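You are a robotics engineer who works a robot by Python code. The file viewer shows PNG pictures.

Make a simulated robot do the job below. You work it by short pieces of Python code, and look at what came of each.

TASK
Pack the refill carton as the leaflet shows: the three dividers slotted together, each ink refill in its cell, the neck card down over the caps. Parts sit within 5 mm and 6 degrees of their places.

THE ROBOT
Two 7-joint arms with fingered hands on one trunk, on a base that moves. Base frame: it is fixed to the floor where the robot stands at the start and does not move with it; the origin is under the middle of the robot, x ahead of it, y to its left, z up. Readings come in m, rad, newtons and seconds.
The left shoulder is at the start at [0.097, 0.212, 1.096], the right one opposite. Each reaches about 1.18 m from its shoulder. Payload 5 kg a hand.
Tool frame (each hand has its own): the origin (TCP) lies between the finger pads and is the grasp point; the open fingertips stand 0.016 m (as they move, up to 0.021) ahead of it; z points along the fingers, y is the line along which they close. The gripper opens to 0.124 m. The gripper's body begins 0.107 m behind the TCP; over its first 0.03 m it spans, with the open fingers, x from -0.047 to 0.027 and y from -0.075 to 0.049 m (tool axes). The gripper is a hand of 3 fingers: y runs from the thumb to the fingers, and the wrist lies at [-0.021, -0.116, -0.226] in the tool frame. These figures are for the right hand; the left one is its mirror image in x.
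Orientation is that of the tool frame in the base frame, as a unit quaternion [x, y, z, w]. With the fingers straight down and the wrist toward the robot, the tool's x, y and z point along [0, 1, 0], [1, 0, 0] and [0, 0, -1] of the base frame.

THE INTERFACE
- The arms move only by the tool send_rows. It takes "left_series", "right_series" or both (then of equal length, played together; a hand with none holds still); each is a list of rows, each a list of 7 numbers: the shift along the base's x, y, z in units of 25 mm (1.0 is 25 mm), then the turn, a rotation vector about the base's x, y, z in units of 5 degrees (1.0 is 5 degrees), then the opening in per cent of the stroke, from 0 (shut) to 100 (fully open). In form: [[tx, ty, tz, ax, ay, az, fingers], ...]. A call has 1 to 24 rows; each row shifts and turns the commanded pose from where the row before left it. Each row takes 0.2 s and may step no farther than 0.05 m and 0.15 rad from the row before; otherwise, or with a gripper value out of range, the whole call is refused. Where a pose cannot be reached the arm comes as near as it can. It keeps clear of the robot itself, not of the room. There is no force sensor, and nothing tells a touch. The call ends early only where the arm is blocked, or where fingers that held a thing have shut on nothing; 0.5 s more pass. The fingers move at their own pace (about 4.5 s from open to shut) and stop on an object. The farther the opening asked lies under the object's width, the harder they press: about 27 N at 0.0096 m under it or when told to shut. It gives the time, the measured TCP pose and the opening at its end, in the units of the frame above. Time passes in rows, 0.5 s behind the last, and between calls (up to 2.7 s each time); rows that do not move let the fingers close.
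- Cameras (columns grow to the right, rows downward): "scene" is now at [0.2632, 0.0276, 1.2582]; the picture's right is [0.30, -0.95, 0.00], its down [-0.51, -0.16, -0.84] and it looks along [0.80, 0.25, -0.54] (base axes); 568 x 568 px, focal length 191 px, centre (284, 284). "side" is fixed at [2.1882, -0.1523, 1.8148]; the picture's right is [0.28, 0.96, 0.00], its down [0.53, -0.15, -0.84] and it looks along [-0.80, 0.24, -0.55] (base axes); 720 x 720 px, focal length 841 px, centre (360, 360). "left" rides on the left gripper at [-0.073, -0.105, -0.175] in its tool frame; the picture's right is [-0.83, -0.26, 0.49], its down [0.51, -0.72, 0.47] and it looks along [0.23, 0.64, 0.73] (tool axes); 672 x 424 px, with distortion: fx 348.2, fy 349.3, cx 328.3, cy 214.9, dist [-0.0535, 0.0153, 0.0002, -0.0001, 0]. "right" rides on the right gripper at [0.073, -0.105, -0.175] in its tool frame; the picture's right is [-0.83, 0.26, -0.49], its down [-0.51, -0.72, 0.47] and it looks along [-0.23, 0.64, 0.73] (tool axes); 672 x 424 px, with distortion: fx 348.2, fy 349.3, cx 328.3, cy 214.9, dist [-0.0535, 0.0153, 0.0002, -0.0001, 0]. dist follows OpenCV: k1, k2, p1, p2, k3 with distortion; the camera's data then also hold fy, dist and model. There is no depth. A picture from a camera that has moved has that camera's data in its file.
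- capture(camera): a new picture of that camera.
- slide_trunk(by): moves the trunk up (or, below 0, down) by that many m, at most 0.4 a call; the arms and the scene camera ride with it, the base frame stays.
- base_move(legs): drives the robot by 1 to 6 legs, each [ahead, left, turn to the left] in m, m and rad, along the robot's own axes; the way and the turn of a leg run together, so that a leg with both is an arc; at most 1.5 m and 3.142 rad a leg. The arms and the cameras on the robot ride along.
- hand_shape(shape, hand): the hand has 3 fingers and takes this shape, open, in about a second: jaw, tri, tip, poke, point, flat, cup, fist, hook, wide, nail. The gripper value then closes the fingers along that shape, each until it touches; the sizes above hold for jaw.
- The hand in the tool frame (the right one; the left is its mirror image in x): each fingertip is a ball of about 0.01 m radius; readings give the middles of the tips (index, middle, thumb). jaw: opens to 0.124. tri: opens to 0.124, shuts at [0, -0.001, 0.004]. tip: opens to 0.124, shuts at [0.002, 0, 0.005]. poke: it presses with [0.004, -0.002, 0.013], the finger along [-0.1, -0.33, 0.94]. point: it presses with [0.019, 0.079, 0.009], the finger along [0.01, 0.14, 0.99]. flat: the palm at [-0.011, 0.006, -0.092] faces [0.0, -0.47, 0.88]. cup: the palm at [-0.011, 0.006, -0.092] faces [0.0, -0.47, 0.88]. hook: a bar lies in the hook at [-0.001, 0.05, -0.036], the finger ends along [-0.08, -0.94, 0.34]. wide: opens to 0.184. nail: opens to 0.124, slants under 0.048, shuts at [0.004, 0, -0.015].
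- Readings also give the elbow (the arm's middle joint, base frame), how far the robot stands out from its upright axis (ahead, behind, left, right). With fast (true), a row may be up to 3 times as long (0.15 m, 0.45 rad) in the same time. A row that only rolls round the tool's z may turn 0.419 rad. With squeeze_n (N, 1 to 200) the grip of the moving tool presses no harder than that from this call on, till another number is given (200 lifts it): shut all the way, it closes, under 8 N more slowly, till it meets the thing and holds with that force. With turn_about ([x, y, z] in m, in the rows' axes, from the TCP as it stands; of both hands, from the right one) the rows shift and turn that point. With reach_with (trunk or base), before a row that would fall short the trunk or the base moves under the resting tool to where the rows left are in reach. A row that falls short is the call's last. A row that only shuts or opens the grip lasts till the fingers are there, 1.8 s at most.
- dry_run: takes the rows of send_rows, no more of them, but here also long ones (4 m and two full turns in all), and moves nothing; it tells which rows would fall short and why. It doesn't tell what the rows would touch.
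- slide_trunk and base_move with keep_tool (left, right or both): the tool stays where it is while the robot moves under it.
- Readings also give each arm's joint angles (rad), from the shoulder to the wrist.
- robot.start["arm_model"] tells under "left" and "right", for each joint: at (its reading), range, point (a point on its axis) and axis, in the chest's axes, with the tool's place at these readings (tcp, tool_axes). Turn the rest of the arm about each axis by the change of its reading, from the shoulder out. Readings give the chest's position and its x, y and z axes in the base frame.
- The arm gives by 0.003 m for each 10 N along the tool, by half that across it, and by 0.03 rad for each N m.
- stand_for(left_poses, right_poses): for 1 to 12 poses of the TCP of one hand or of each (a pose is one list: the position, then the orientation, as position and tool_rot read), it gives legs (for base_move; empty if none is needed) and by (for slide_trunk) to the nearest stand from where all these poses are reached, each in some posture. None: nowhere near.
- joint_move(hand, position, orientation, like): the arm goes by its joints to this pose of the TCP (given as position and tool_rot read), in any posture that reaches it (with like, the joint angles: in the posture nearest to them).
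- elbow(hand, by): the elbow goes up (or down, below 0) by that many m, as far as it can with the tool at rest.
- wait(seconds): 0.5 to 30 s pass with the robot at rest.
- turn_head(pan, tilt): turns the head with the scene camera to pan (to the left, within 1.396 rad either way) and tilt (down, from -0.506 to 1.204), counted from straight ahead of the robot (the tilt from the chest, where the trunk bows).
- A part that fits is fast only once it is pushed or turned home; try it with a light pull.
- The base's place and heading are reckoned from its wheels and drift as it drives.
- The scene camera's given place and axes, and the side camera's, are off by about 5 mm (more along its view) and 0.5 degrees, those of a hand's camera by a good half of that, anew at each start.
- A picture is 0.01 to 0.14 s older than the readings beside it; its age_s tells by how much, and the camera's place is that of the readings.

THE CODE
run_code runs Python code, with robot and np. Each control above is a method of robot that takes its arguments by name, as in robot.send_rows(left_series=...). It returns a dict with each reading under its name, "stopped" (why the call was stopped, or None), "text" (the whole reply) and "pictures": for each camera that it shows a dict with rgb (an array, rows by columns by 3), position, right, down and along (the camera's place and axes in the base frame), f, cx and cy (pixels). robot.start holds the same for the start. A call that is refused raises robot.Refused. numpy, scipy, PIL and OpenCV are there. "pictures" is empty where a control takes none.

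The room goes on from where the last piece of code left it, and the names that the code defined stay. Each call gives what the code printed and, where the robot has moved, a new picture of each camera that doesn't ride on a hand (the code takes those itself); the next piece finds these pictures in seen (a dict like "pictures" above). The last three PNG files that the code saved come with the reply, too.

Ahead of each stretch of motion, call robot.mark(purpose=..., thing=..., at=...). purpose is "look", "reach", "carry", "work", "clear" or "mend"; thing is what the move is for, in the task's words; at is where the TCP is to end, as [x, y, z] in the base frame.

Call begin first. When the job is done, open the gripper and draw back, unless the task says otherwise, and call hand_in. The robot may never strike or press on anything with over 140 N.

Request:
begin()

```text
The code runs in /workdir/runs/start0.
t: 0.0
left_position: [0.7046, 0.3835, 1.0767]
left_tool_rot: [0.708, 0.707, 0.0, 0.0]
left_opening: 0.1237
left_shape: jaw
left_fingertips: [[-0.0095, 0.0711, 0.0041], [0.0158, 0.0705, 0.0051], [0.0003, -0.0718, 0.002]]
left_joint angles: [1.625, 0.92, -0.274, 1.976, 1.047, -1.925, 0.518]
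left_elbow: [0.3688, 0.5856, 0.9672]
right_position: [0.6449, -0.2176, 1.135]
right_tool_rot: [0.707, 0.707, 0.0, 0.001]
right_opening: 0.1235
right_shape: jaw
right_fingertips: [[0.0087, 0.071, 0.0037], [-0.0157, 0.0723, 0.0055], [-0.001, -0.072, 0.0026]]
right_joint angles: [2.037, 0.859, -0.693, 2.135, -1.904, 1.991, -2.162]
right_elbow: [0.4267, -0.5587, 1.0701]
trunk travel left (down, up): [-0.285, 0.279]
robot x, y, heading: [-0.0036, -0.0006, 0.001]
stands out: [0.8, 0.296, 0.683, 0.653]
chest position: [0.0813, 0.0002, 1.1071]
chest axes: [[0.8122, 0.0, -0.5833], [0.0, 1.0, 0.0], [0.5833, 0.0, 0.8122]]
head pan, tilt: [0.304, 0.569]
at 0 s; pictures: scene, side
```

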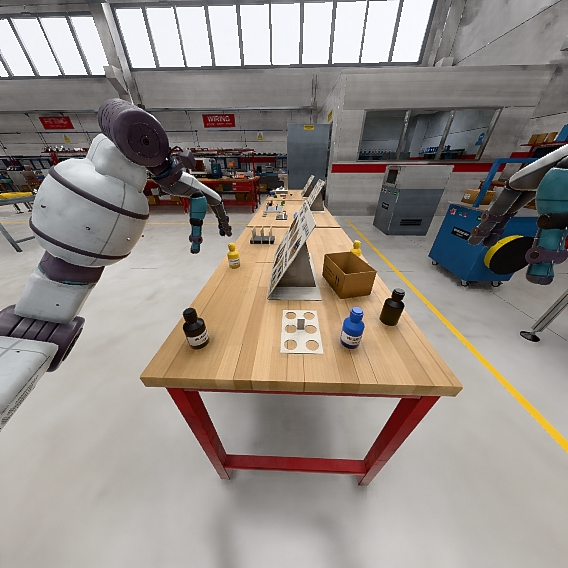

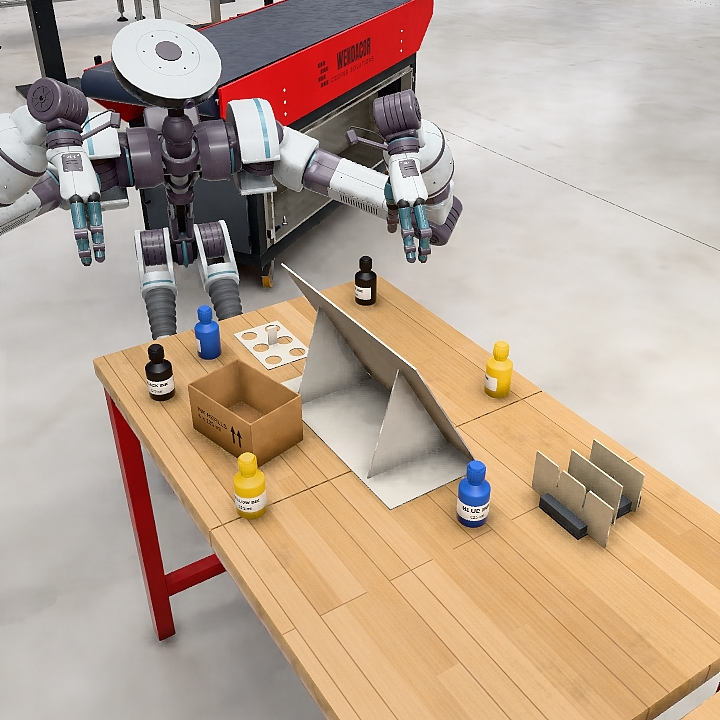

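```python
import numpy as np, cv2, os
from PIL import Image
print(robot.start.keys())
print(robot.start["text"])
print(robot.start["arm_model"])
P={}
for c in ["scene","side","left","right"]:
    r=robot.capture(camera=c)
    P[c]=r["pictures"][c]
    print(c,{k:v for k,v in P[c].items() if k!='rgb'})
def save(name,rgb,box=None,scale=1):
    im=Image.fromarray(rgb)
    if box: im=im.crop(box)
    if scale!=1: im=im.resize((int(im.width*scale),int(im.height*scale)),Image.LANCZOS)
    im.save(name)
save("l.png",P["left"]["rgb"],scale=2)
save("r.png",P["right"]["rgb"],scale=2)
save("s.png",P["scene"]["rgb"],box=(130,170,470,410),scale=4)
print(os.getcwd())
```

```text
dict_keys(['stopped', 'text', 't', 'left_position', 'left_tool_rot', 'left_opening', 'left_shape', 'left_fingertips', 'left_joint angles', 'left_elbow', 'right_position', 'right_tool_rot', 'right_opening', 'right_shape', 'right_fingertips', 'right_joint angles', 'right_elbow', 'trunk travel left (down, up)', 'robot x, y, heading', 'stands out', 'chest position', 'chest axes', 'head pan, tilt', 'pictures', 'arm_model'])
t: 0.0
left_position: [0.7046, 0.3835, 1.0767]
left_tool_rot: [0.708, 0.707, 0.0, 0.0]
left_opening: 0.1237
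left_shape: jaw
left_fingertips: [[-0.0095, 0.0711, 0.0041], [0.0158, 0.0705, 0.0051], [0.0003, -0.0718, 0.002]]
left_joint angles: [1.625, 0.92, -0.274, 1.976, 1.047, -1.925, 0.518]
left_elbow: [0.3688, 0.5856, 0.9672]
right_position: [0.6449, -0.2176, 1.135]
right_tool_rot: [0.707, 0.707, 0.0, 0.001]
right_opening: 0.1235
right_shape: jaw
right_fingertips: [[0.0087, 0.071, 0.0037], [-0.0157, 0.0723, 0.0055], [-0.001, -0.072, 0.0026]]
right_joint angles: [2.037, 0.859, -0.693, 2.135, -1.904, 1.991, -2.162]
right_elbow: [0.4267, -0.5587, 1.0701]
trunk travel left (down, up): [-0.285, 0.279]
robot x, y, heading: [-0.0036, -0.0006, 0.001]
stands out: [0.8, 0.296, 0.683, 0.653]
chest position: [0.0813, 0.0002, 1.1071]
chest axes: [[0.8122, 0.0, -0.5833], [0.0, 1.0, 0.0], [0.5833, 0.0, 0.8122]]
head pan, tilt: [0.304, 0.569]
{'left': {'at': [1.62455, 0.92014, -0.27402, 1.97589, 1.04702, -1.9251, 0.51819], 'range': [[-1.15192, 2.96706], [-0.40143, 2.56563], [-2.56563, 2.56563], [0.03491, 2.51327], [-2.86234, 2.86234], [-2.00713, 2.00713], [-3.00197, 3.00197]], 'point': [[0.02, 0.1279, 0.0], [0.02, 0.2117, 0.0], [0.1068, 0.3259, 0.0047], [0.3152, 0.5865, 0.0505], [0.325, 0.5448, 0.1899], [0.2984, 0.4054, 0.4545], [0.351, 0.4054, 0.4382]], 'axis': [[0.0, -1.0, 0.0], [-0.0538, 0.0, 0.9986], [-0.6049, -0.7956, -0.0326], [0.7794, -0.5832, -0.229], [0.0884, 0.4643, -0.8813], [-0.1473, -0.8689, -0.4725], [-0.9546, -0.0002, 0.2979]], 'slides': [False, False, False, False, False, False, False], 'tcp': [0.524, 0.3841, 0.3389], 'tool_axes': [[-0.0003, 1.0, -0.0003], [0.8124, 0.0004, 0.5831], [0.5831, -0.0001, -0.8124]]}, 'right': {'at': [2.03628, 0.85853, -0.69342, 2.13454, -1.90415, 1.99142, -2.16299], 'range': [[-1.15192, 2.96706], [-0.40143, 2.56563], [-2.56563, 2.56563], [0.03491, 2.51327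], [-2.86234, 2.86234], [-2.00713, 2.00713], [-3.00197, 3.00197]], 'point': [[0.02, -0.128, 0.0], [0.02, -0.2117, 0.0], [0.1038, -0.3204, 0.0421], [0.3025, -0.5588, 0.1728], [0.2882, -0.4667, 0.2849], [0.2166, -0.2392, 0.4674], [0.2691, -0.2392, 0.4511]], 'axis': [[0.0, -1.0, 0.0], [0.4489, 0.0, -0.8936], [0.584, -0.7569, 0.2934], [-0.8071, -0.5026, 0.3099], [-0.2385, 0.7576, 0.6076], [-0.2462, 0.558, -0.7924], [0.9549, -0.0002, -0.2969]], 'slides': [False, False, False, False, False, False, False], 'tcp': [0.4423, -0.2179, 0.352], 'tool_axes': [[0.0002, 1.0, -0.0002], [0.8118, 0.0, 0.584], [0.584, -0.0002, -0.8118]]}}
scene {'position': array([0.2632, 0.0276, 1.2582]), 'right': array([ 0.2992, -0.9542,  0.    ]), 'down': array([-0.5141, -0.1612, -0.8425]), 'along': array([ 0.8039,  0.252 , -0.5387]), 'f': 190.6, 'cx': 284.0, 'cy': 284.0, 'age_s': 0.024}
side {'position': array([ 2.1882, -0.1523,  1.8148]), 'right': array([0.2821, 0.9594, 0.    ]), 'down': array([ 0.5251, -0.1544, -0.8369]), 'along': array([-0.8029,  0.2361, -0.5473]), 'f': 840.8, 'cx': 360.0, 'cy': 360.0, 'age_s': 0.036}
left {'position': array([0.5983, 0.3111, 1.2519]), 'right': array([-0.2617, -0.8298, -0.493 ]), 'down': array([-0.7212,  0.5075, -0.4714]), 'along': array([ 0.6414,  0.2321, -0.7313]), 'f': 348.2, 'cx': 328.3, 'cy': 214.9, 'fy': 349.3, 'dist': array([-0.0535,  0.0153,  0.0002, -0.0001,  0.    ]), 'model': 'radial', 'age_s': 0.047}
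right {'position': array([ 0.54  , -0.1439,  1.3095]), 'right': array([ 0.2607, -0.8302,  0.4928]), 'down': array([-0.7222, -0.5064, -0.4711]), 'along': array([ 0.6406, -0.2331, -0.7316]), 'f': 348.2, 'cx': 328.3, 'cy': 214.9, 'fy': 349.3, 'dist': array([-0.0535,  0.0153,  0.0002, -0.0001,  0.    ]), 'model': 'radial', 'age_s': 0.036}
/workdir/runs/start0
at 0 s; pictures: l.png, r.png, s.png
```

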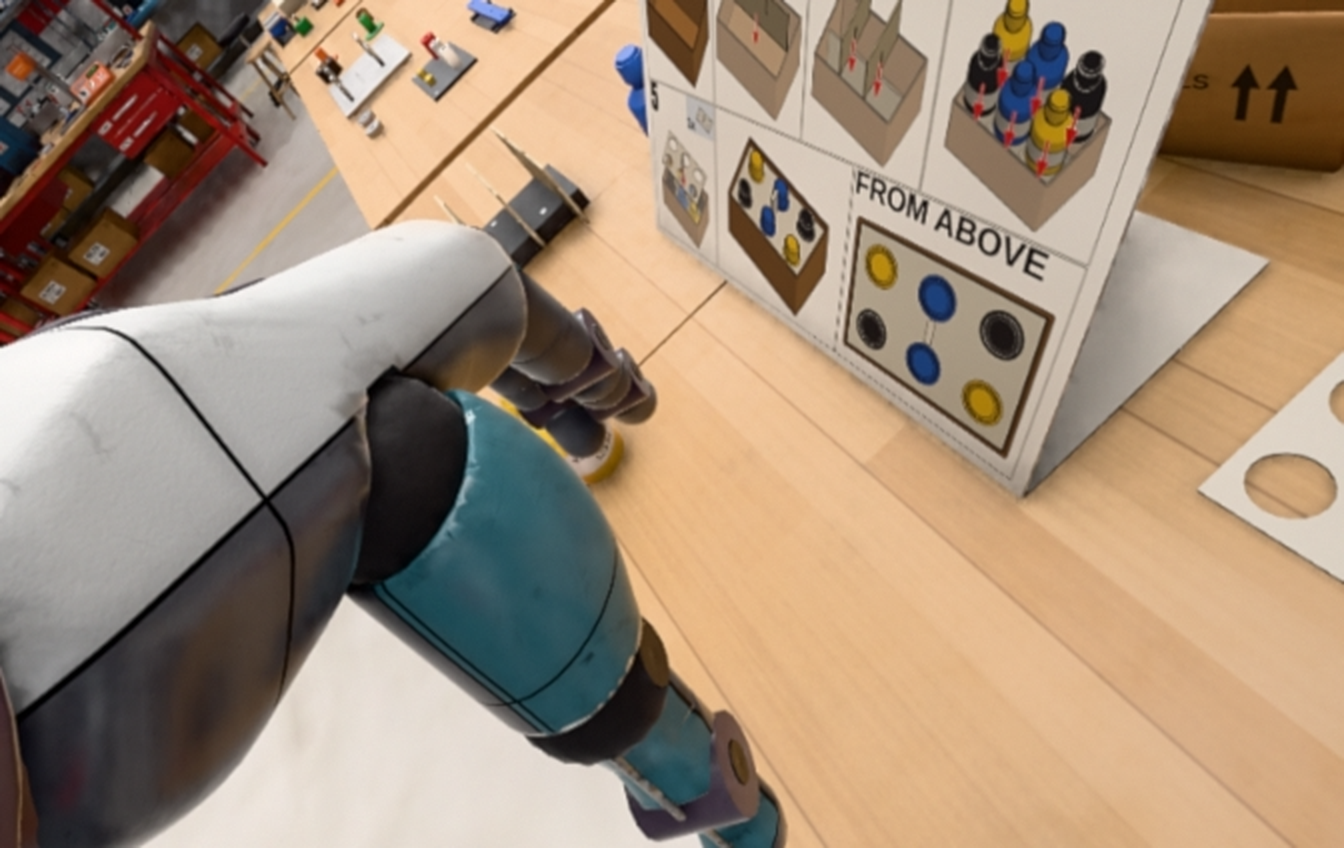

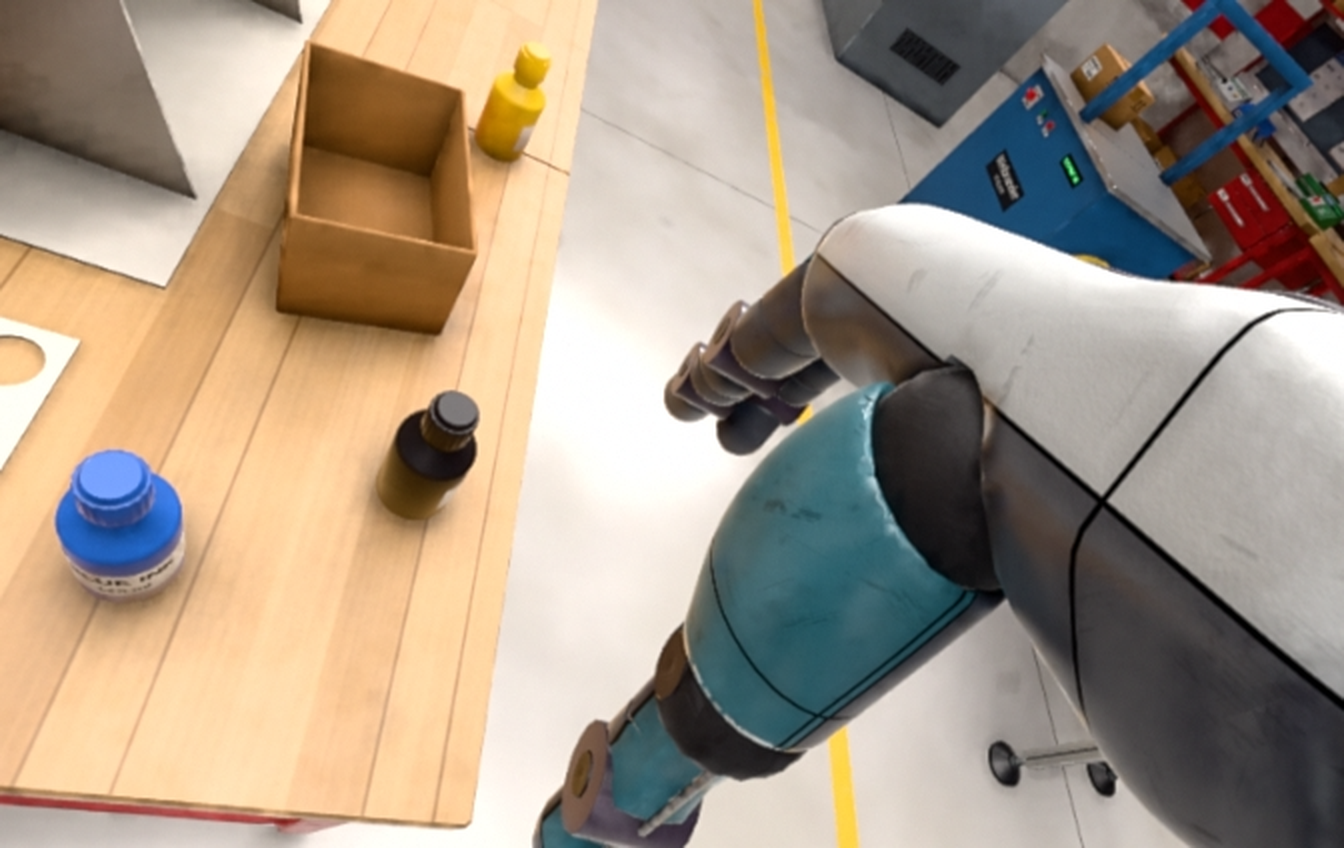

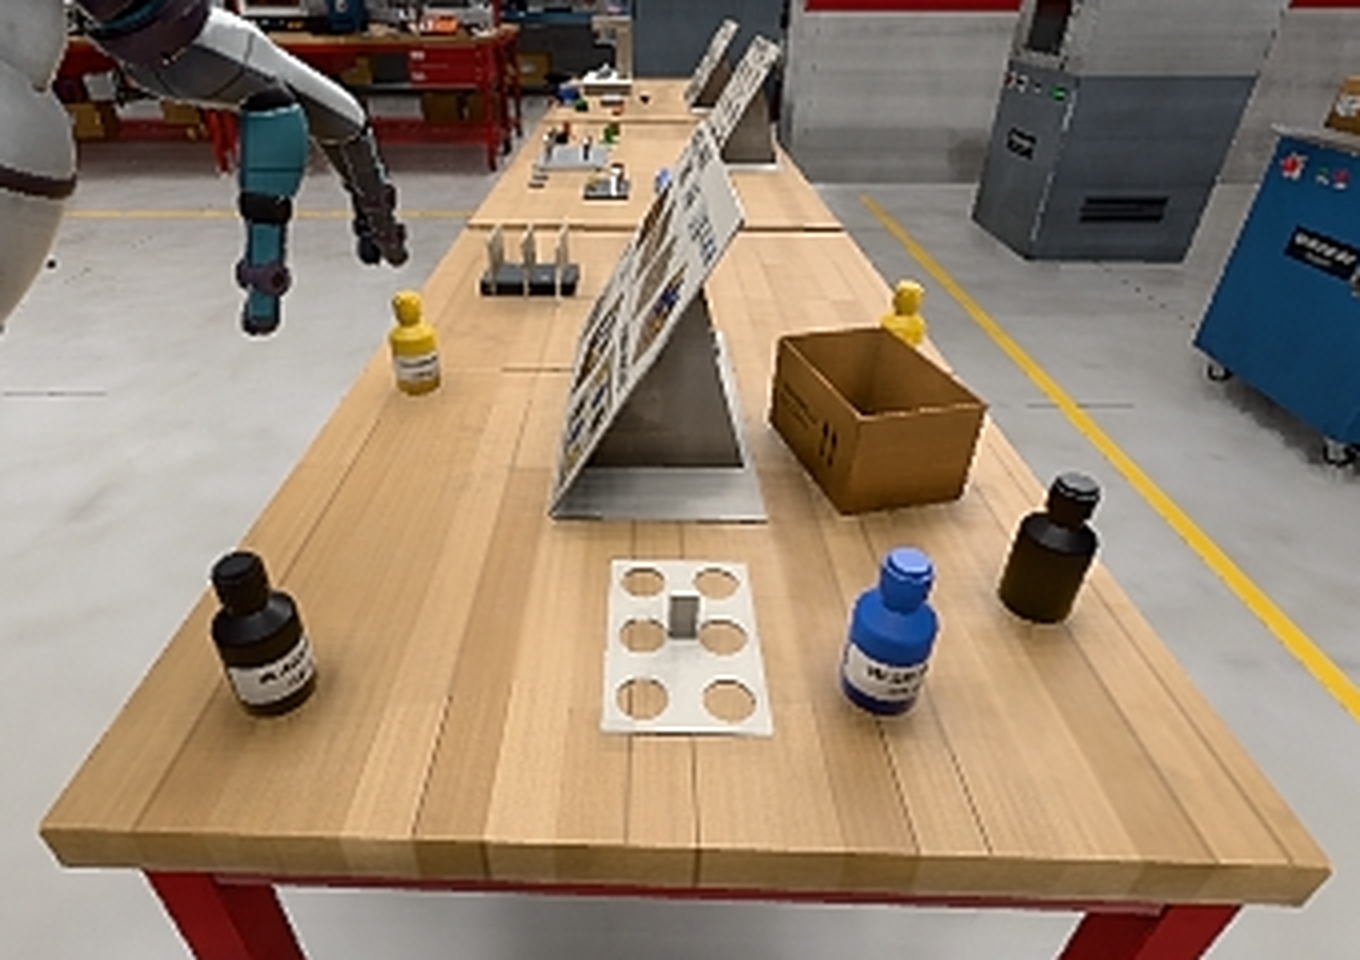

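```python
P0=dict(P)
save("a.png",P["side"]["rgb"],box=(440,410,680,570),scale=6)
save("b.png",P["side"]["rgb"],box=(120,280,360,540),scale=5)
save("c.png",P["left"]["rgb"],box=(300,0,672,260),scale=4)
```

```text
at 0 s; pictures: a.png, b.png, c.png
```

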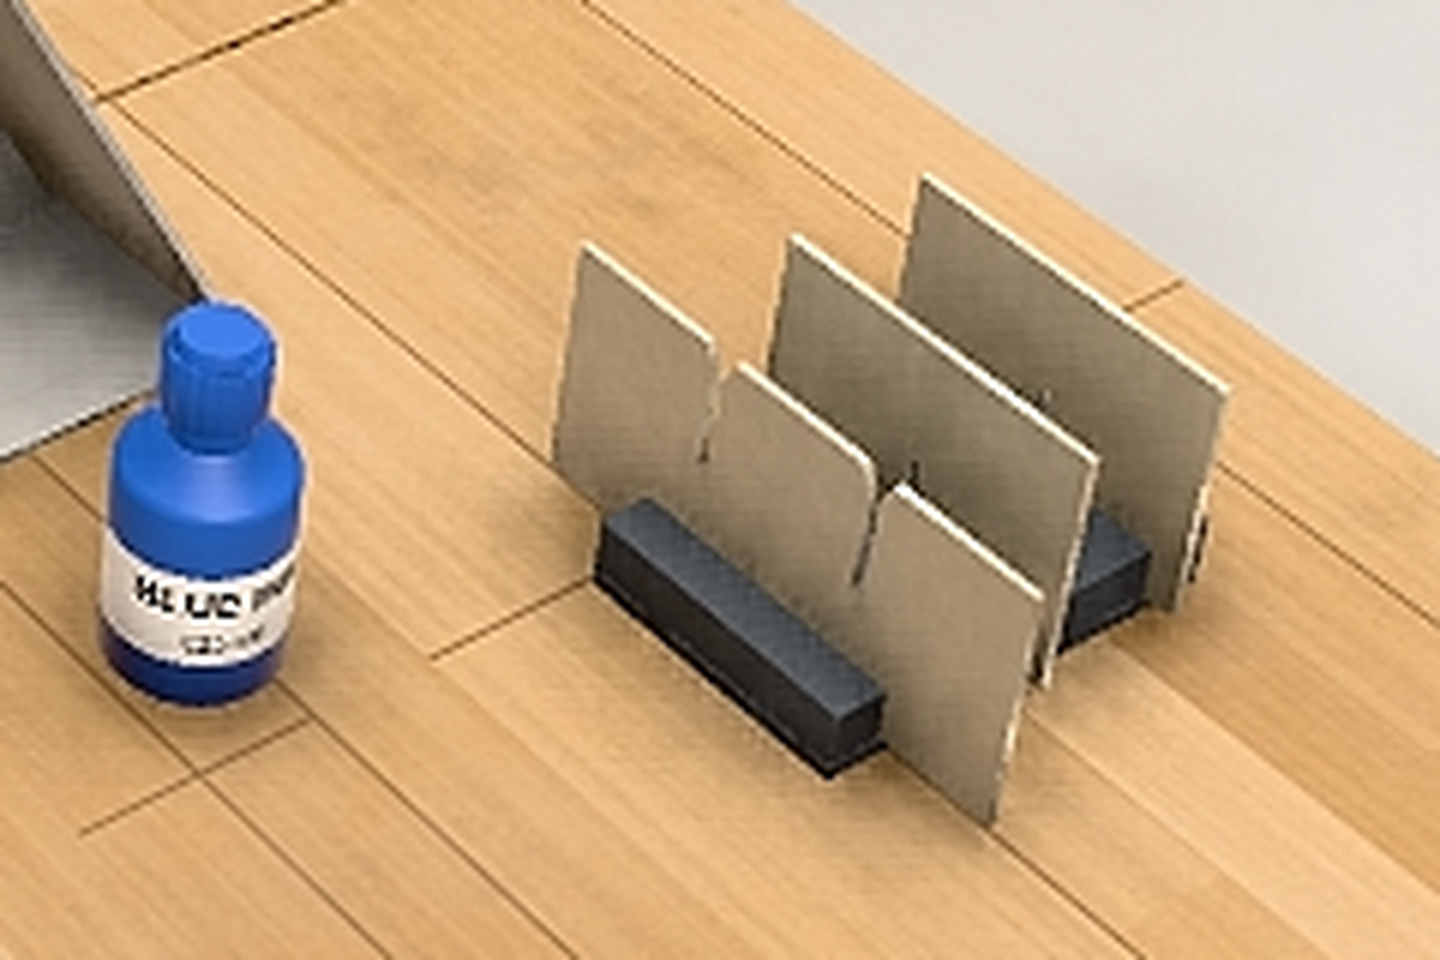

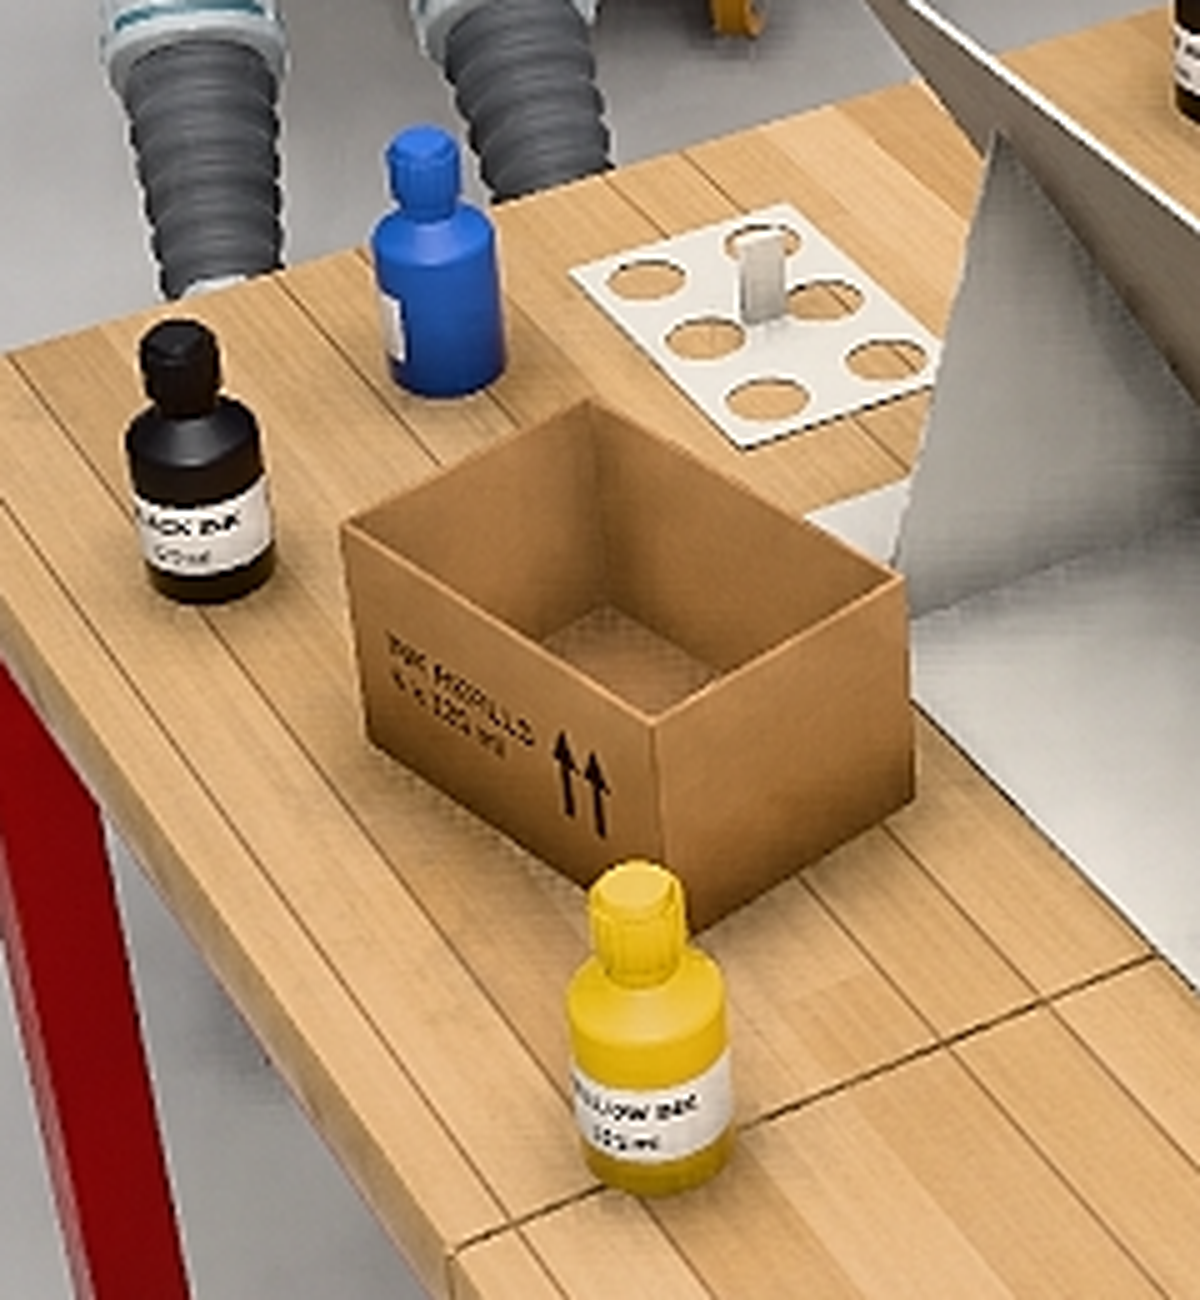

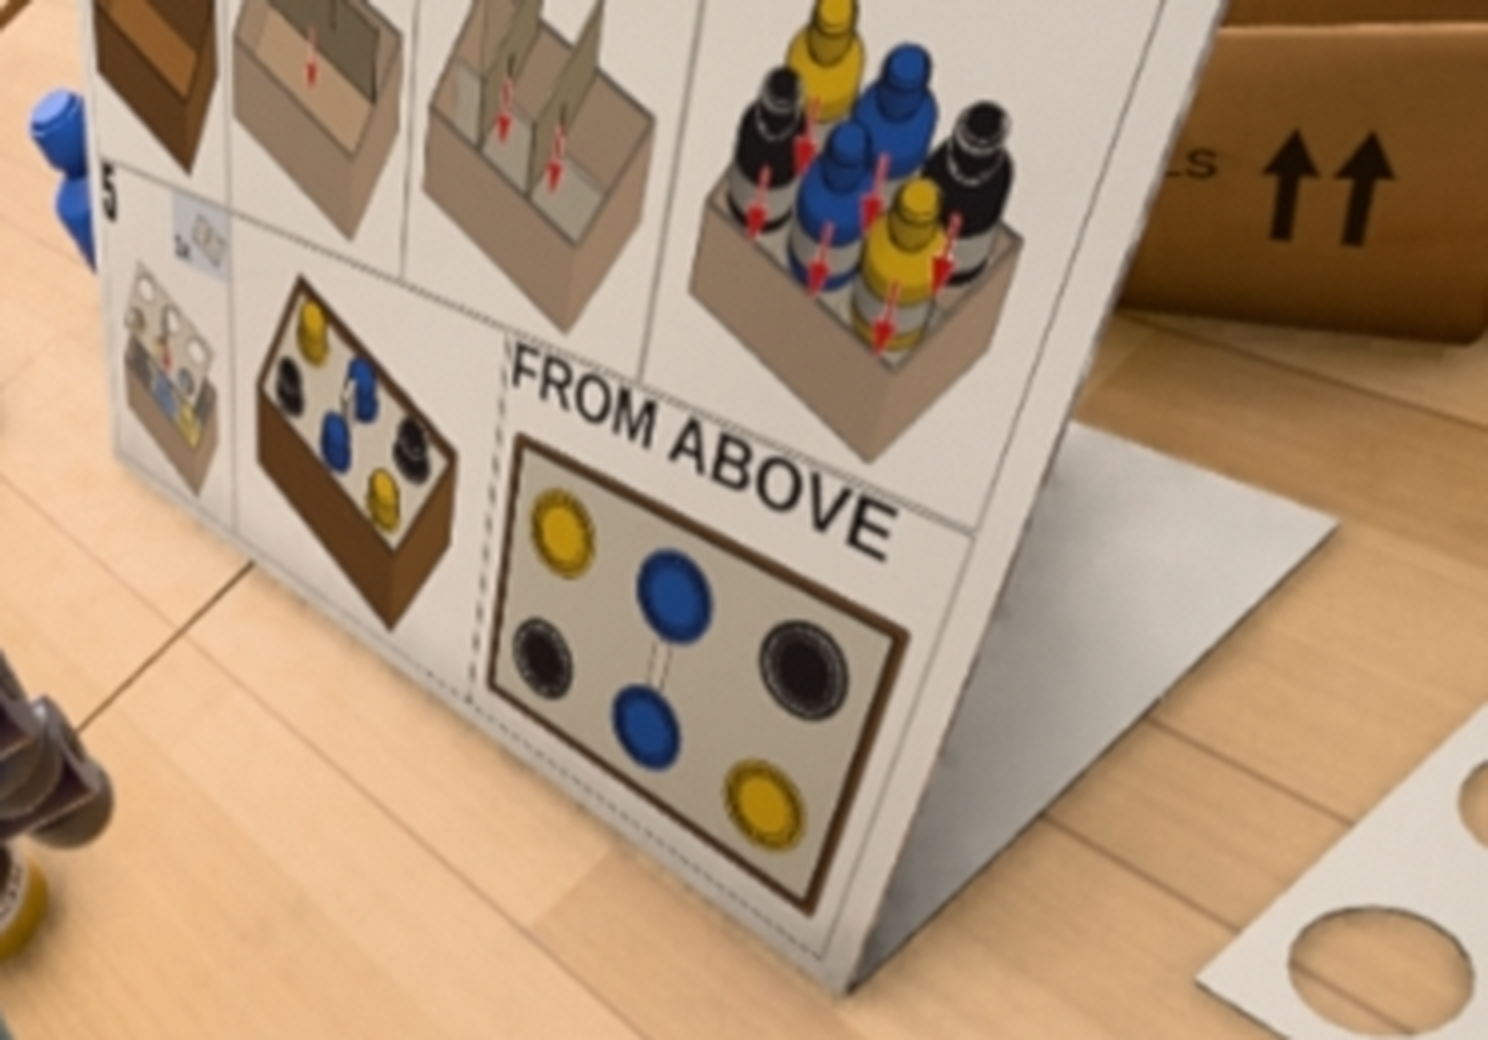

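```python
from scipy.spatial.transform import Rotation as Rot
from scipy.optimize import least_squares
np.set_printoptions(precision=4,suppress=True,linewidth=160)
def camR(p):
    M=np.array([p['right'],p['down'],p['along']],float).T
    u,s,vt=np.linalg.svd(M); return u@vt
def ray(p,uv):
    fx=p['f']; fy=p.get('fy',fx)
    if 'dist' in p:
        K=np.array([[fx,0,p['cx']],[0,fy,p['cy']],[0,0,1]])
        xy=cv2.undistortPointsIter(np.array([[uv]],float),K,np.array(p['dist']),None,None,(3,50,1e-9))[0,0]
    else: xy=np.array([(uv[0]-p['cx'])/fx,(uv[1]-p['cy'])/fy])
    d=camR(p)@np.array([xy[0],xy[1],1.]); return np.array(p['position'],float),d/np.linalg.norm(d)
def proj(p,X):
    X=np.atleast_2d(np.array(X,float)); c=(X-p['position'])@camR(p)
    x=c[:,0]/c[:,2]; y=c[:,1]/c[:,2]
    fx=p['f']; fy=p.get('fy',fx)
    if 'dist' in p:
        k1,k2,p1,p2,k3=p['dist']; r2=x*x+y*y; g=1+k1*r2+k2*r2*r2+k3*r2**3
        x,y=x*g+2*p1*x*y+p2*(r2+2*x*x), y*g+p1*(r2+2*y*y)+2*p2*x*y
    return np.stack([fx*x+p['cx'],fy*y+p['cy']],1)
def onz(p,uv,z):
    o,d=ray(p,uv); return o+d*(z-o[2])/d[2]
def tri(obs):
    A=np.zeros((3,3));b=np.zeros(3)
    for p,uv in obs:
        o,d=ray(p,uv); M=np.eye(3)-np.outer(d,d); A+=M;b+=M@o
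    X=np.linalg.solve(A,b)
    return X,[np.round(proj(p,X)[0]-uv,1).tolist() for p,uv in obs]
sc=lambda x,y:(P0['scene'],(130+x/4,170+y/4))
sb=lambda x,y:(P0['side'],(120+x/5,280+y/5))
sa=lambda x,y:(P0['side'],(440+x/6,410+y/6))
rr=lambda x,y:(P0['right'],(x/2,y/2))
ll=lambda x,y:(P0['left'],(x/2,y/2))
F={
'table NR':[sc(1331,871),(P0['side'],(93,360)),rr(470,825)],
'box top NR':[sc(987,405),sb(342,524),rr(476,252)],
'box top NL':[sc(859,416),sb(590,398),rr(287,213)],
'box top FL':[sc(778,337),sb(903,571),rr(306,41)],
'box top FR':[sc(884,327),sb(654,724),rr(464,90)],
'box bot NR':[sc(962,499),sb(368,741),rr(439,335)],
'card FR':[sc(746,563),sb(745,446),rr(79,340)],
'card FL':[sc(612,560),ll(1200,488)],
'card NL':[sc(602,732),sb(788,204)],
'card NR':[sc(773,733),sb(569,272)],
'stand NR':[sc(767,519),rr(164,286),ll(1268,261)],
'stand NL':[sc(551,517),ll(1024,496)],
'blue1 top':[sc(909,563),sb(423,143),rr(111,475)],
'black1 top':[sc(1077,487),sb(179,338),rr(455,410)],
'yel1 top':[sc(909,285),sb(637,886),rr(535,52)],
'long top near':[sc(561,236),sa(585,245),ll(545,170)],
}
for k,v in F.items(): print(k,*tri(v))
```

```text
table NR [ 0.6009 -0.2727  0.8414] [[-3.0, -1.3], [0.8, -0.1], [3.8, 3.7]]
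box top NR [ 0.9052 -0.0968  0.9474] [[-1.9, -1.3], [0.6, -0.6], [3.5, 5.6]]
box top NL [0.8465 0.0054 0.9486] [[-1.6, -0.7], [1.7, -1.7], [6.4, 6.1]]
box top FL [0.9934 0.0901 0.9495] [[-1.1, -1.3], [0.4, -0.7], [3.0, 6.0]]
box top FR [ 1.0551 -0.0106  0.9483] [[-1.4, -1.3], [0.2, -0.5], [2.3, 5.3]]
box bot NR [ 0.9045 -0.0983  0.8486] [[-2.1, -1.1], [0.5, -0.7], [3.7, 4.5]]
card FR [0.7526 0.0753 0.8516] [[-1.7, -1.3], [0.5, -0.9], [5.7, 5.6]]
card FL [0.7264 0.1756 0.8454] [[0.2, -0.1], [-0.2, 0.7]]
card NL [0.5614 0.1311 0.8475] [[-0.2, -0.1], [-0.3, 0.1]]
card NR [0.5927 0.0266 0.8481] [[-0.2, -0.1], [-0.2, 0.0]]
stand NR [0.8146 0.0675 0.855 ] [[-1.7, -1.6], [3.8, 4.2], [1.8, 0.8]]
stand NL [0.7679 0.247  0.8433] [[0.0, -0.0], [-0.0, 0.0]]
blue1 top [ 0.6535 -0.031   0.9584] [[-1.8, -1.3], [1.5, -1.1], [7.8, 6.9]]
black1 top [ 0.7762 -0.1421  0.9563] [[-2.3, -1.3], [0.8, -0.4], [4.2, 5.5]]
yel1 top [ 1.1514 -0.0326  0.9605] [[-1.6, -0.7], [0.1, -0.9], [2.8, 4.3]]
long top near [1.2465 0.4246 0.9387] [[-1.4, 1.1], [-1.1, 0.9], [-0.5, -5.3]]
at 0 s; pictures: none, as the robot has not moved
```

```python
ZT=0.847
S=P0['side'];C=P0['scene']
print('floor things', onz(*rr(1003,765),0), onz(*rr(1102,780),0), onz(C,(530,336),0), onz(C,(469,289),0), onz(C,(434,263),0), onz(C,(565,447),0))
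print('table NL',onz(*sc(40,825),ZT),'NR',onz(*sc(1331,871),ZT),'FR',onz(*sc(840,232),ZT),'FL',onz(*sc(470,228),ZT))
print('edge side',onz(S,(93,360),ZT),onz(S,(210,531),ZT),onz(S,(338,718),ZT),onz(S,(718,530),ZT),onz(S,(718,678),ZT))
G={'black2':[sc(235,565),(S,(366,260))],'yel2':[sc(406,296),(S,(501,345))],'blue2':[sa(218,333),ll(628,57)],
'leaf top near':[sc(745,220),(S,(281,264))],'leaf top far':[sc(701,120),(S,(418,371))],
'long near':[sc(563,237),sa(585,245)],'s1 near':[sc(526,235),sa(793,238)],'s2 near':[sc(488,235),sa(925,177)],
'long far':[ll(493,130),sa(1041,598)],'s1 far':[ll(467,166),sa(1096,460)],'s2 far':[ll(436,197),sa(1226,388)]}
for k,v in G.items(): print(k,*tri(v))
for nm,uv in [('long bot near',(554,462)),('long bot far',(992,826)),('s1 bot far',(1047,688)),('s2 bot far',(1175,612)),('rack',(830,778)),('rack',(594,578))]:
    print(nm,onz(*sa(*uv),ZT))
save("a.png",C['rgb'],box=(330,120,568,568),scale=3)
```

```text
floor things [ 1.3102 -1.8072  0.    ] [ 1.4252 -2.2432  0.    ] [ 1.9818 -1.6479  0.    ] [ 2.688  -1.4943 -0.    ] [ 3.3557 -1.3301  0.    ] [ 1.0679 -1.264   0.    ]
table NL [0.4062 0.4164 0.847 ] NR [ 0.595  -0.2736  0.847 ] FR [1.7358 0.0545 0.847 ] FL [1.5541 0.7201 0.847 ]
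edge side [ 0.61   -0.2735  0.847 ] [ 1.1814 -0.1071  0.847 ] [1.5598 0.0033 0.847 ] [1.4094 0.6762 0.847 ] [1.6457 0.5044 0.847 ]
black2 [0.5296 0.3504 0.9553] [[0.4, 0.2], [0.3, -0.3]]
yel2 [0.9579 0.4891 0.9566] [[-0.4, -0.4], [-0.8, 1.0]]
blue2 [1.2716 0.3062 0.9581] [[-0.3, 0.1], [-0.2, 0.1]]
leaf top near [0.802  0.1025 1.1106] [[-0.1, -0.0], [-0.1, 0.1]]
leaf top far [1.2111 0.2231 1.1106] [[-0.5, -0.4], [-1.5, 1.2]]
long near [1.2542 0.419  0.9445] [[-0.5, -0.5], [-1.7, 1.6]]
s1 near [1.2621 0.4782 0.9397] [[-0.5, -0.4], [-1.5, 1.5]]
s2 near [1.2462 0.5288 0.9387] [[-0.2, -0.2], [-0.7, 0.8]]
long far [1.3971 0.4768 0.9316] [[-0.9, 0.1], [-1.1, 0.7]]
s1 far [1.3572 0.5168 0.9338] [[-0.6, 0.0], [-0.6, 0.4]]
s2 far [1.3427 0.5637 0.9342] [[-0.8, 0.0], [-0.9, 0.7]]
long bot near [1.2318 0.4358 0.847 ]
long bot far [1.3927 0.4826 0.847 ]
s1 bot far [1.3518 0.523  0.847 ]
s2 bot far [1.3356 0.5721 0.847 ]
rack [1.3653 0.4504 0.847 ]
rack [1.2784 0.4251 0.847 ]
at 0 s; pictures: a.png
```

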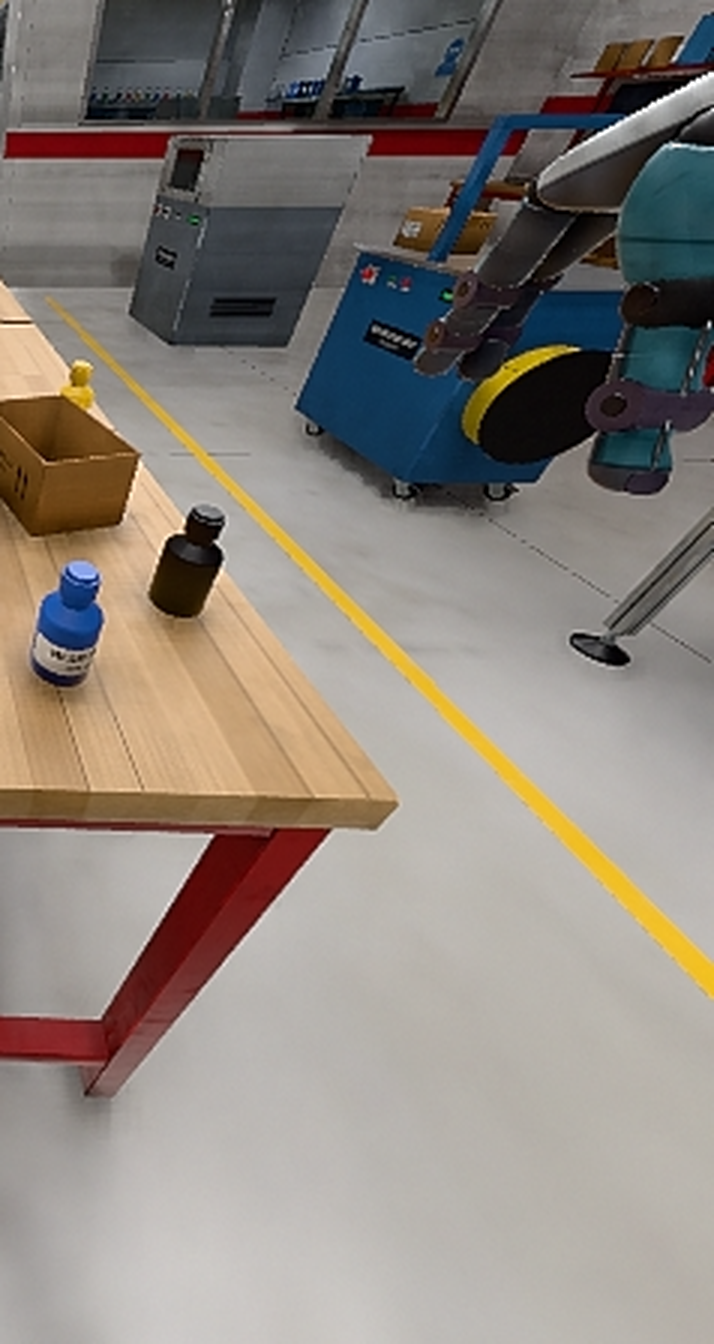

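```python
R0=np.array([[0,1,0],[1,0,0],[0,0,-1.]]).T
def Rz(d): return Rot.from_euler('z',d,degrees=True).as_matrix()
def Rt(yaw,rx=0,ry=0): return Rz(yaw)@R0@Rot.from_euler('xy',[rx,ry],degrees=True).as_matrix()
def q(R): return Rot.from_matrix(R).as_quat().tolist()
TO=np.array([0.605,-0.274,0]); TH=16.2
def T2B(u,v,z=0): return TO+Rz(TH)@np.array([u,v,z])
def B2T(p): return Rz(-TH)@(np.array(p)-TO)
AM=robot.start['arm_model']
def fk(hand,qq):
    m=AM[hand]; R=np.eye(3); t=np.zeros(3); pts=[]
    for i in range(7):
        p=np.array(m['point'][i]); a=np.array(m['axis'][i]); a/=np.linalg.norm(a)
        pts.append(R@p+t)
        Ri=Rot.from_rotvec(a*(qq[i]-m['at'][i])).as_matrix()
        t=R@(p-Ri@p)+t; R=R@Ri
    return R@np.array(m['tcp'])+t, R@np.array(m['tool_axes']).T, np.array(pts)
last=robot.start
def pose(hand,r=None):
    r=r or last
    return np.array(r[hand+'_position']),Rot.from_quat(r[hand+'_tool_rot']).as_matrix()
def armpts(hand,r=None):
    r=r or last
    Cc=np.array(r['chest axes']).T; c=np.array(r['chest position'])
    p,R,pts=fk(hand,r[hand+'_joint angles']); return Cc@p+c, pts@Cc.T+c
print(armpts('left')); print(armpts('right'))
def PO(p,R): return list(map(float,p))+q(R)
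H=TH+90
rp=[PO(T2B(.883,.506,.925),Rt(H)),PO(T2B(.883,.607,.925),Rt(H)),PO(T2B(.407,.164,.925),Rt(H+13)),PO(T2B(.407,.164,1.06),Rt(H+13)),PO(T2B(.38,.16,.925),Rt(H+103)),PO(T2B(.43,.17,1.06),Rt(H+103)),PO(T2B(.591,.079,.95),Rt(H+30))]
lp=[PO(T2B(.102,.62,.95),Rt(H)),PO(T2B(.2,.079,.95),Rt(H-30)),PO(T2B(.157,.344,.875),Rt(H-90)),PO(T2B(.407,.164,.96),Rt(H-77)),PO(T2B(.407,.164,1.08),Rt(H-77))]
r=robot.stand_for(left_poses=lp,right_poses=rp); print(r)
print(tri([(C,(505,240)),rr(1090,260)]))
```

```text
(array([0.7046, 0.3842, 1.077 ]), array([[0.0975, 0.1281, 1.0954],
       [0.0975, 0.2119, 1.0954],
       [0.1708, 0.3261, 1.0486],
       [0.3669, 0.5867, 0.9644],
       [0.4561, 0.5449, 1.0719],
       [0.5887, 0.4055, 1.3024],
       [0.6219, 0.4055, 1.2585]]))
(array([ 0.6457, -0.2178,  1.1356]), array([[ 0.0975, -0.1278,  1.0954],
       [ 0.0975, -0.2115,  1.0954],
       [ 0.1901, -0.3202,  1.0808],
       [ 0.4276, -0.5588,  1.0713],
       [ 0.4813, -0.4667,  1.1707],
       [ 0.5294, -0.2392,  1.3608],
       [ 0.5626, -0.2392,  1.317 ]]))
{'stopped': None, 'text': 'legs: [[1.2, -0.45, 0.0], [0.0, 0.0, 1.571]]\nby: -0.2', 'legs': [[1.2, -0.45, 0.0], [0.0, 0.0, 1.571]], 'by': -0.2, 'pictures': {}}
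(array([ 4.239 , -2.5297,  0.1803]), [[-0.1, -0.0], [0.1, 0.1]])
at 0 s; pictures: scene, side
```

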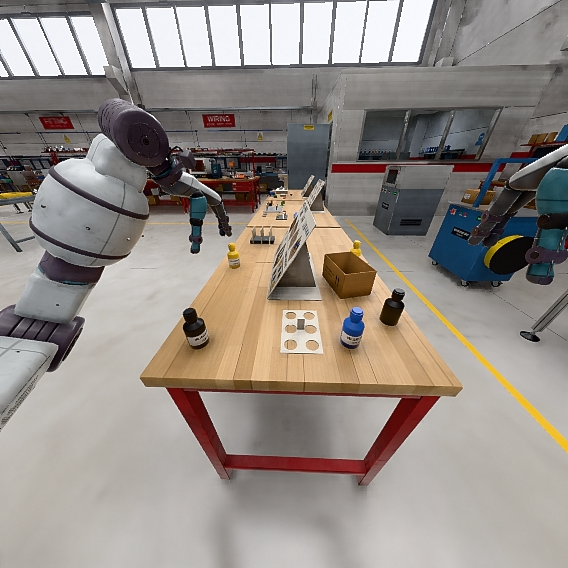

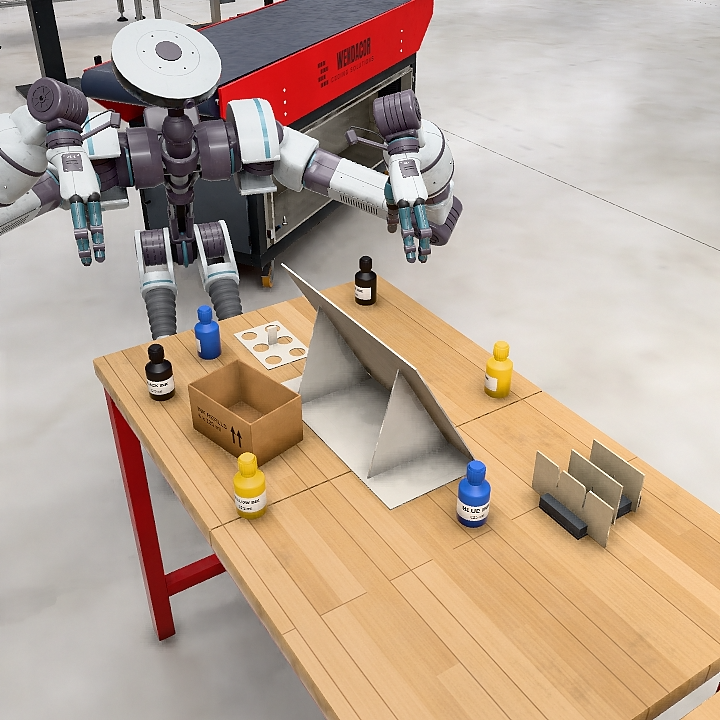

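```python
CMD={h:[*pose(h),100.] for h in ('left','right')}
def traj(hand,wps,v=0.2,w=35,smooth=0.5):
    # wps: list of dict(p,R,g,v); returns list of (p,R,g) per row
    p,R,g=CMD[hand]; T=[0]; X=[np.r_[p,0,0,0,g]]; Rs=R; Rp=R
    for wp in wps:
        p2=np.array(wp.get('p',X[-1][:3]),float); R2=wp.get('R',Rp); g2=wp.get('g',X[-1][6])
        ang=np.degrees(Rot.from_matrix(R2@Rp.T).magnitude())
        dt=max(np.linalg.norm(p2-X[-1][:3])/wp.get('v',v),ang/wp.get('w',w),wp.get('t',0.05))
        T.append(T[-1]+dt); X.append(np.r_[p2,Rot.from_matrix(R2@Rs.T).as_rotvec(),g2]); Rp=R2
    T=np.array(T);X=np.array(X)
    n=max(1,int(np.ceil((T[-1]+smooth)/0.2-1e-6))); out=[]
    for i in range(1,n+1):
        ts=(T[-1]+smooth)*i/n-np.linspace(0,smooth,21)
        x=np.array([np.interp(ts,T,X[:,k]).mean() for k in range(7)])
        out.append((x[:3],Rot.from_rotvec(x[3:6]).as_matrix()@Rs,float(np.clip(x[6],0,100))))
    return out
def torows(st,tr):
    p,R,g=st; rows=[]
    for p2,R2,g2 in tr:
        rows.append([*((p2-p)/0.025),*(np.degrees(Rot.from_matrix(R2@R.T).as_rotvec())/5),g2]); p,R=p2,R2
    return [[float(x) for x in r] for r in rows]
def brief(r,hands=('left','right')):
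    print('t',r['t'],'stopped',r['stopped'])
    for h in hands:
        p,R=pose(h,r)
        print(h,p,'err mm',np.round((p-CMD[h][0])*1000,1),'deg',np.round(np.degrees(Rot.from_matrix(R@CMD[h][1].T).as_rotvec()),2),'open',r[h+'_opening'],'q',r[h+'_joint angles'],'elbow',r[h+'_elbow'])
def go(hand,wps,other=None,**kw):
    global last
    ex={k:kw.pop(k) for k in ('squeeze_n',) if k in kw}
    trs={hand:traj(hand,wps,**kw)}
    if other:
        oh='left' if hand=='right' else 'right'; trs[oh]=traj(oh,other,**kw)
    n=max(len(t) for t in trs.values())
    for t in trs.values(): t+= [t[-1]]*(n-len(t))
    for i in range(0,n,24):
        a={h+'_series':torows(CMD[h],t[i:i+24]) for h,t in trs.items()}
        last=robot.send_rows(**a,**ex)
        for h,t in trs.items(): CMD[h]=list(t[i:i+24][-1])
        if last['stopped']:
            print(last['text']); 
            for h in trs: CMD[h][:2]=pose(h)
            break
    print('rows',n); brief(last,list(trs)); return last
def dry(hand,wps):
    p,R,g=CMD[hand]; tr=[]
    for wp in wps:
        p=np.array(wp.get('p',p),float);R=wp.get('R',R);g=wp.get('g',g); tr.append((p,R,g))
    r=robot.dry_run(**{hand+'_series':torows(CMD[hand],tr)}); print(r['text'])
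PICS={}
def cap(c,name=None):
    r=robot.capture(camera=c); p=r['pictures'][c]; p['cam']=c; p['read']={k:v for k,v in last.items() if k not in('pictures','text')}
    if name: PICS[name]=p
    return p
dry('left',[dict(p=[0.88,0.48,1.13],R=Rt(-55)),dict(p=[0.958,0.489,1.02],R=Rt(-40)),dict(p=[0.958,0.489,0.95])])
def hcam(hand,p,R):
    s=1 if hand=='right' else -1
    d=dict(P0[hand]); p0,Rr=pose(hand,robot.start)
    A=R@Rr.T
    d['position']=p+A@(P0[hand]['position']-p0)
    for k in('right','down','along'): d[k]=A@P0[hand][k]
    return d
LF=[[.802,.1025,1.11],[1.211,.223,1.11],[.768,.247,.847],[1.177,.367,.847]]
for pp,y in [([0.88,0.48,1.13],-55),([0.88,0.48,1.13],-40),([0.85,0.48,1.15],-45),([0.9,0.5,1.1],-50),([0.958,0.489,1.05],-50)]:
    print(pp,y,proj(hcam('left',np.array(pp),Rt(y)),LF).round().tolist())
```

```text
every row is in reach
left fingertips at the last pose, as now bent (base frame): [[1.006, 0.437, 0.946], [1.022, 0.456, 0.945], [0.902, 0.536, 0.948]]
[0.88, 0.48, 1.13] -55 [[502.0, -69.0], [195.0, 98.0], [550.0, 192.0], [285.0, 257.0]]
[0.88, 0.48, 1.13] -40 [[631.0, -100.0], [250.0, 48.0], [605.0, 218.0], [314.0, 222.0]]
[0.85, 0.48, 1.15] -45 [[544.0, -55.0], [228.0, 76.0], [559.0, 212.0], [298.0, 234.0]]
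[0.9, 0.5, 1.1] -50 [[568.0, -142.0], [212.0, 52.0], [590.0, 173.0], [297.0, 229.0]]
[0.958, 0.489, 1.05] -50 [[698.0, -305.0], [207.0, 16.0], [663.0, 155.0], [304.0, 224.0]]
at 0 s; pictures: scene, side
```

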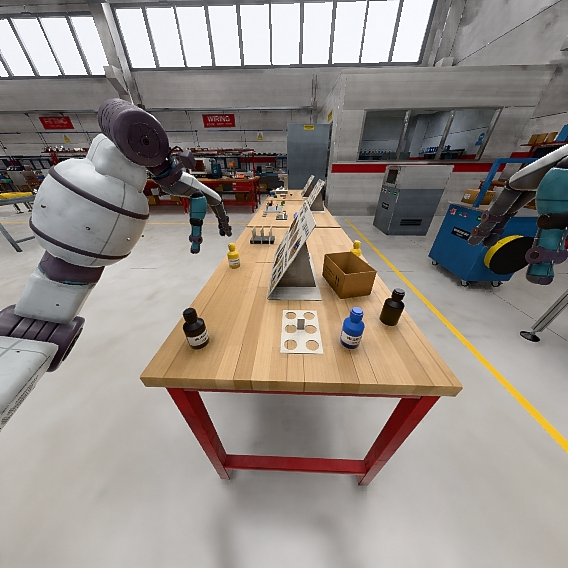

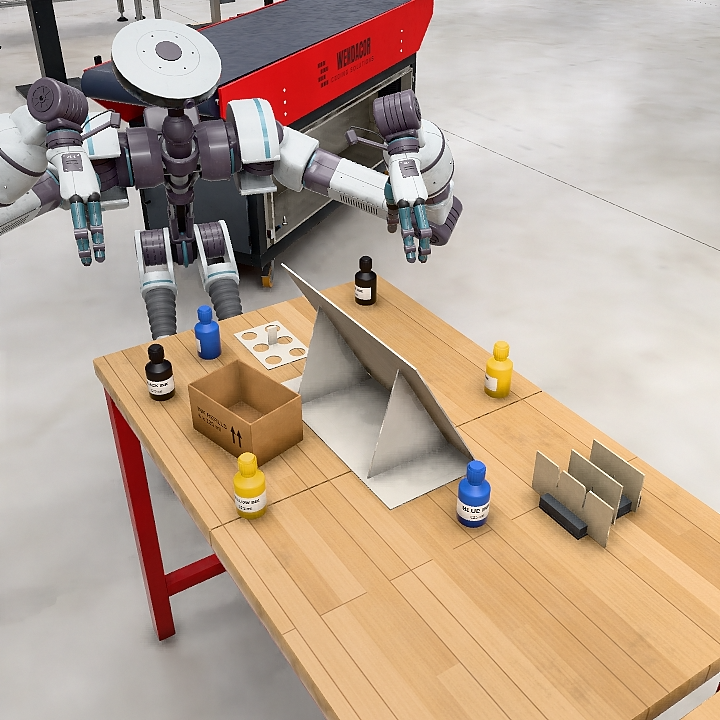

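```python
for pp,y in [([0.86,0.49,1.22],-55),([0.86,0.49,1.22],-50)]:
    print(pp,y,proj(hcam('left',np.array(pp),Rt(y)),LF).round().tolist())
robot.mark(purpose="look",thing="leaflet",at=[0.86,0.49,1.22])
last=robot.slide_trunk(by=0.15); print(last['text'])
for h in CMD: CMD[h][:2]=pose(h)
cap('right','r1');cap('left','l1');cap('scene','c1')
dry('left',[dict(p=[0.86,0.49,1.22],R=Rt(-50)),dict(p=[0.958,0.489,1.02],R=Rt(-40)),dict(p=[0.958,0.489,0.95])])
save("l.png",PICS['l1']['rgb'],scale=2);save("r.png",PICS['r1']['rgb'],scale=2)
```

```text
[0.86, 0.49, 1.22] -55 [[495.0, 11.0], [230.0, 133.0], [537.0, 218.0], [305.0, 269.0]]
[0.86, 0.49, 1.22] -50 [[525.0, 6.0], [246.0, 117.0], [552.0, 223.0], [313.0, 257.0]]
t: 2.5
left_position: [0.706, 0.3835, 1.2258]
left_tool_rot: [0.708, 0.707, -0.001, 0.0]
left_opening: 0.1237
left_shape: jaw
left_fingertips: [[-0.0095, 0.0711, 0.0041], [0.0158, 0.0705, 0.0051], [0.0003, -0.0718, 0.002]]
left_joint angles: [1.515, 0.883, -0.307, 1.909, 1.011, -1.916, 0.485]
left_elbow: [0.3597, 0.5763, 1.1144]
right_position: [0.6454, -0.2182, 1.2843]
right_tool_rot: [0.706, 0.708, -0.001, 0.0]
right_opening: 0.1235
right_shape: jaw
right_fingertips: [[0.0087, 0.071, 0.0037], [-0.0157, 0.0723, 0.0055], [-0.001, -0.072, 0.0026]]
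right_joint angles: [1.988, 0.894, -0.84, 2.07, -1.88, 1.89, -2.176]
right_elbow: [0.3923, -0.5673, 1.2477]
trunk travel left (down, up): [-0.435, 0.129]
robot x, y, heading: [-0.0035, -0.0006, 0.001]
stands out: [0.801, 0.26, 0.671, 0.662]
chest position: [0.0545, 0.0014, 1.2499]
chest axes: [[0.8904, 0.0, -0.4551], [0.0, 1.0, 0.0], [0.4551, 0.0, 0.8904]]
head pan, tilt: [0.304, 0.569]
every row is in reach
left fingertips at the last pose, as now bent (base frame): [[1.005, 0.437, 0.947], [1.021, 0.456, 0.946], [0.901, 0.536, 0.949]]
at 2 s; pictures: scene, side, l.png, r.png
```

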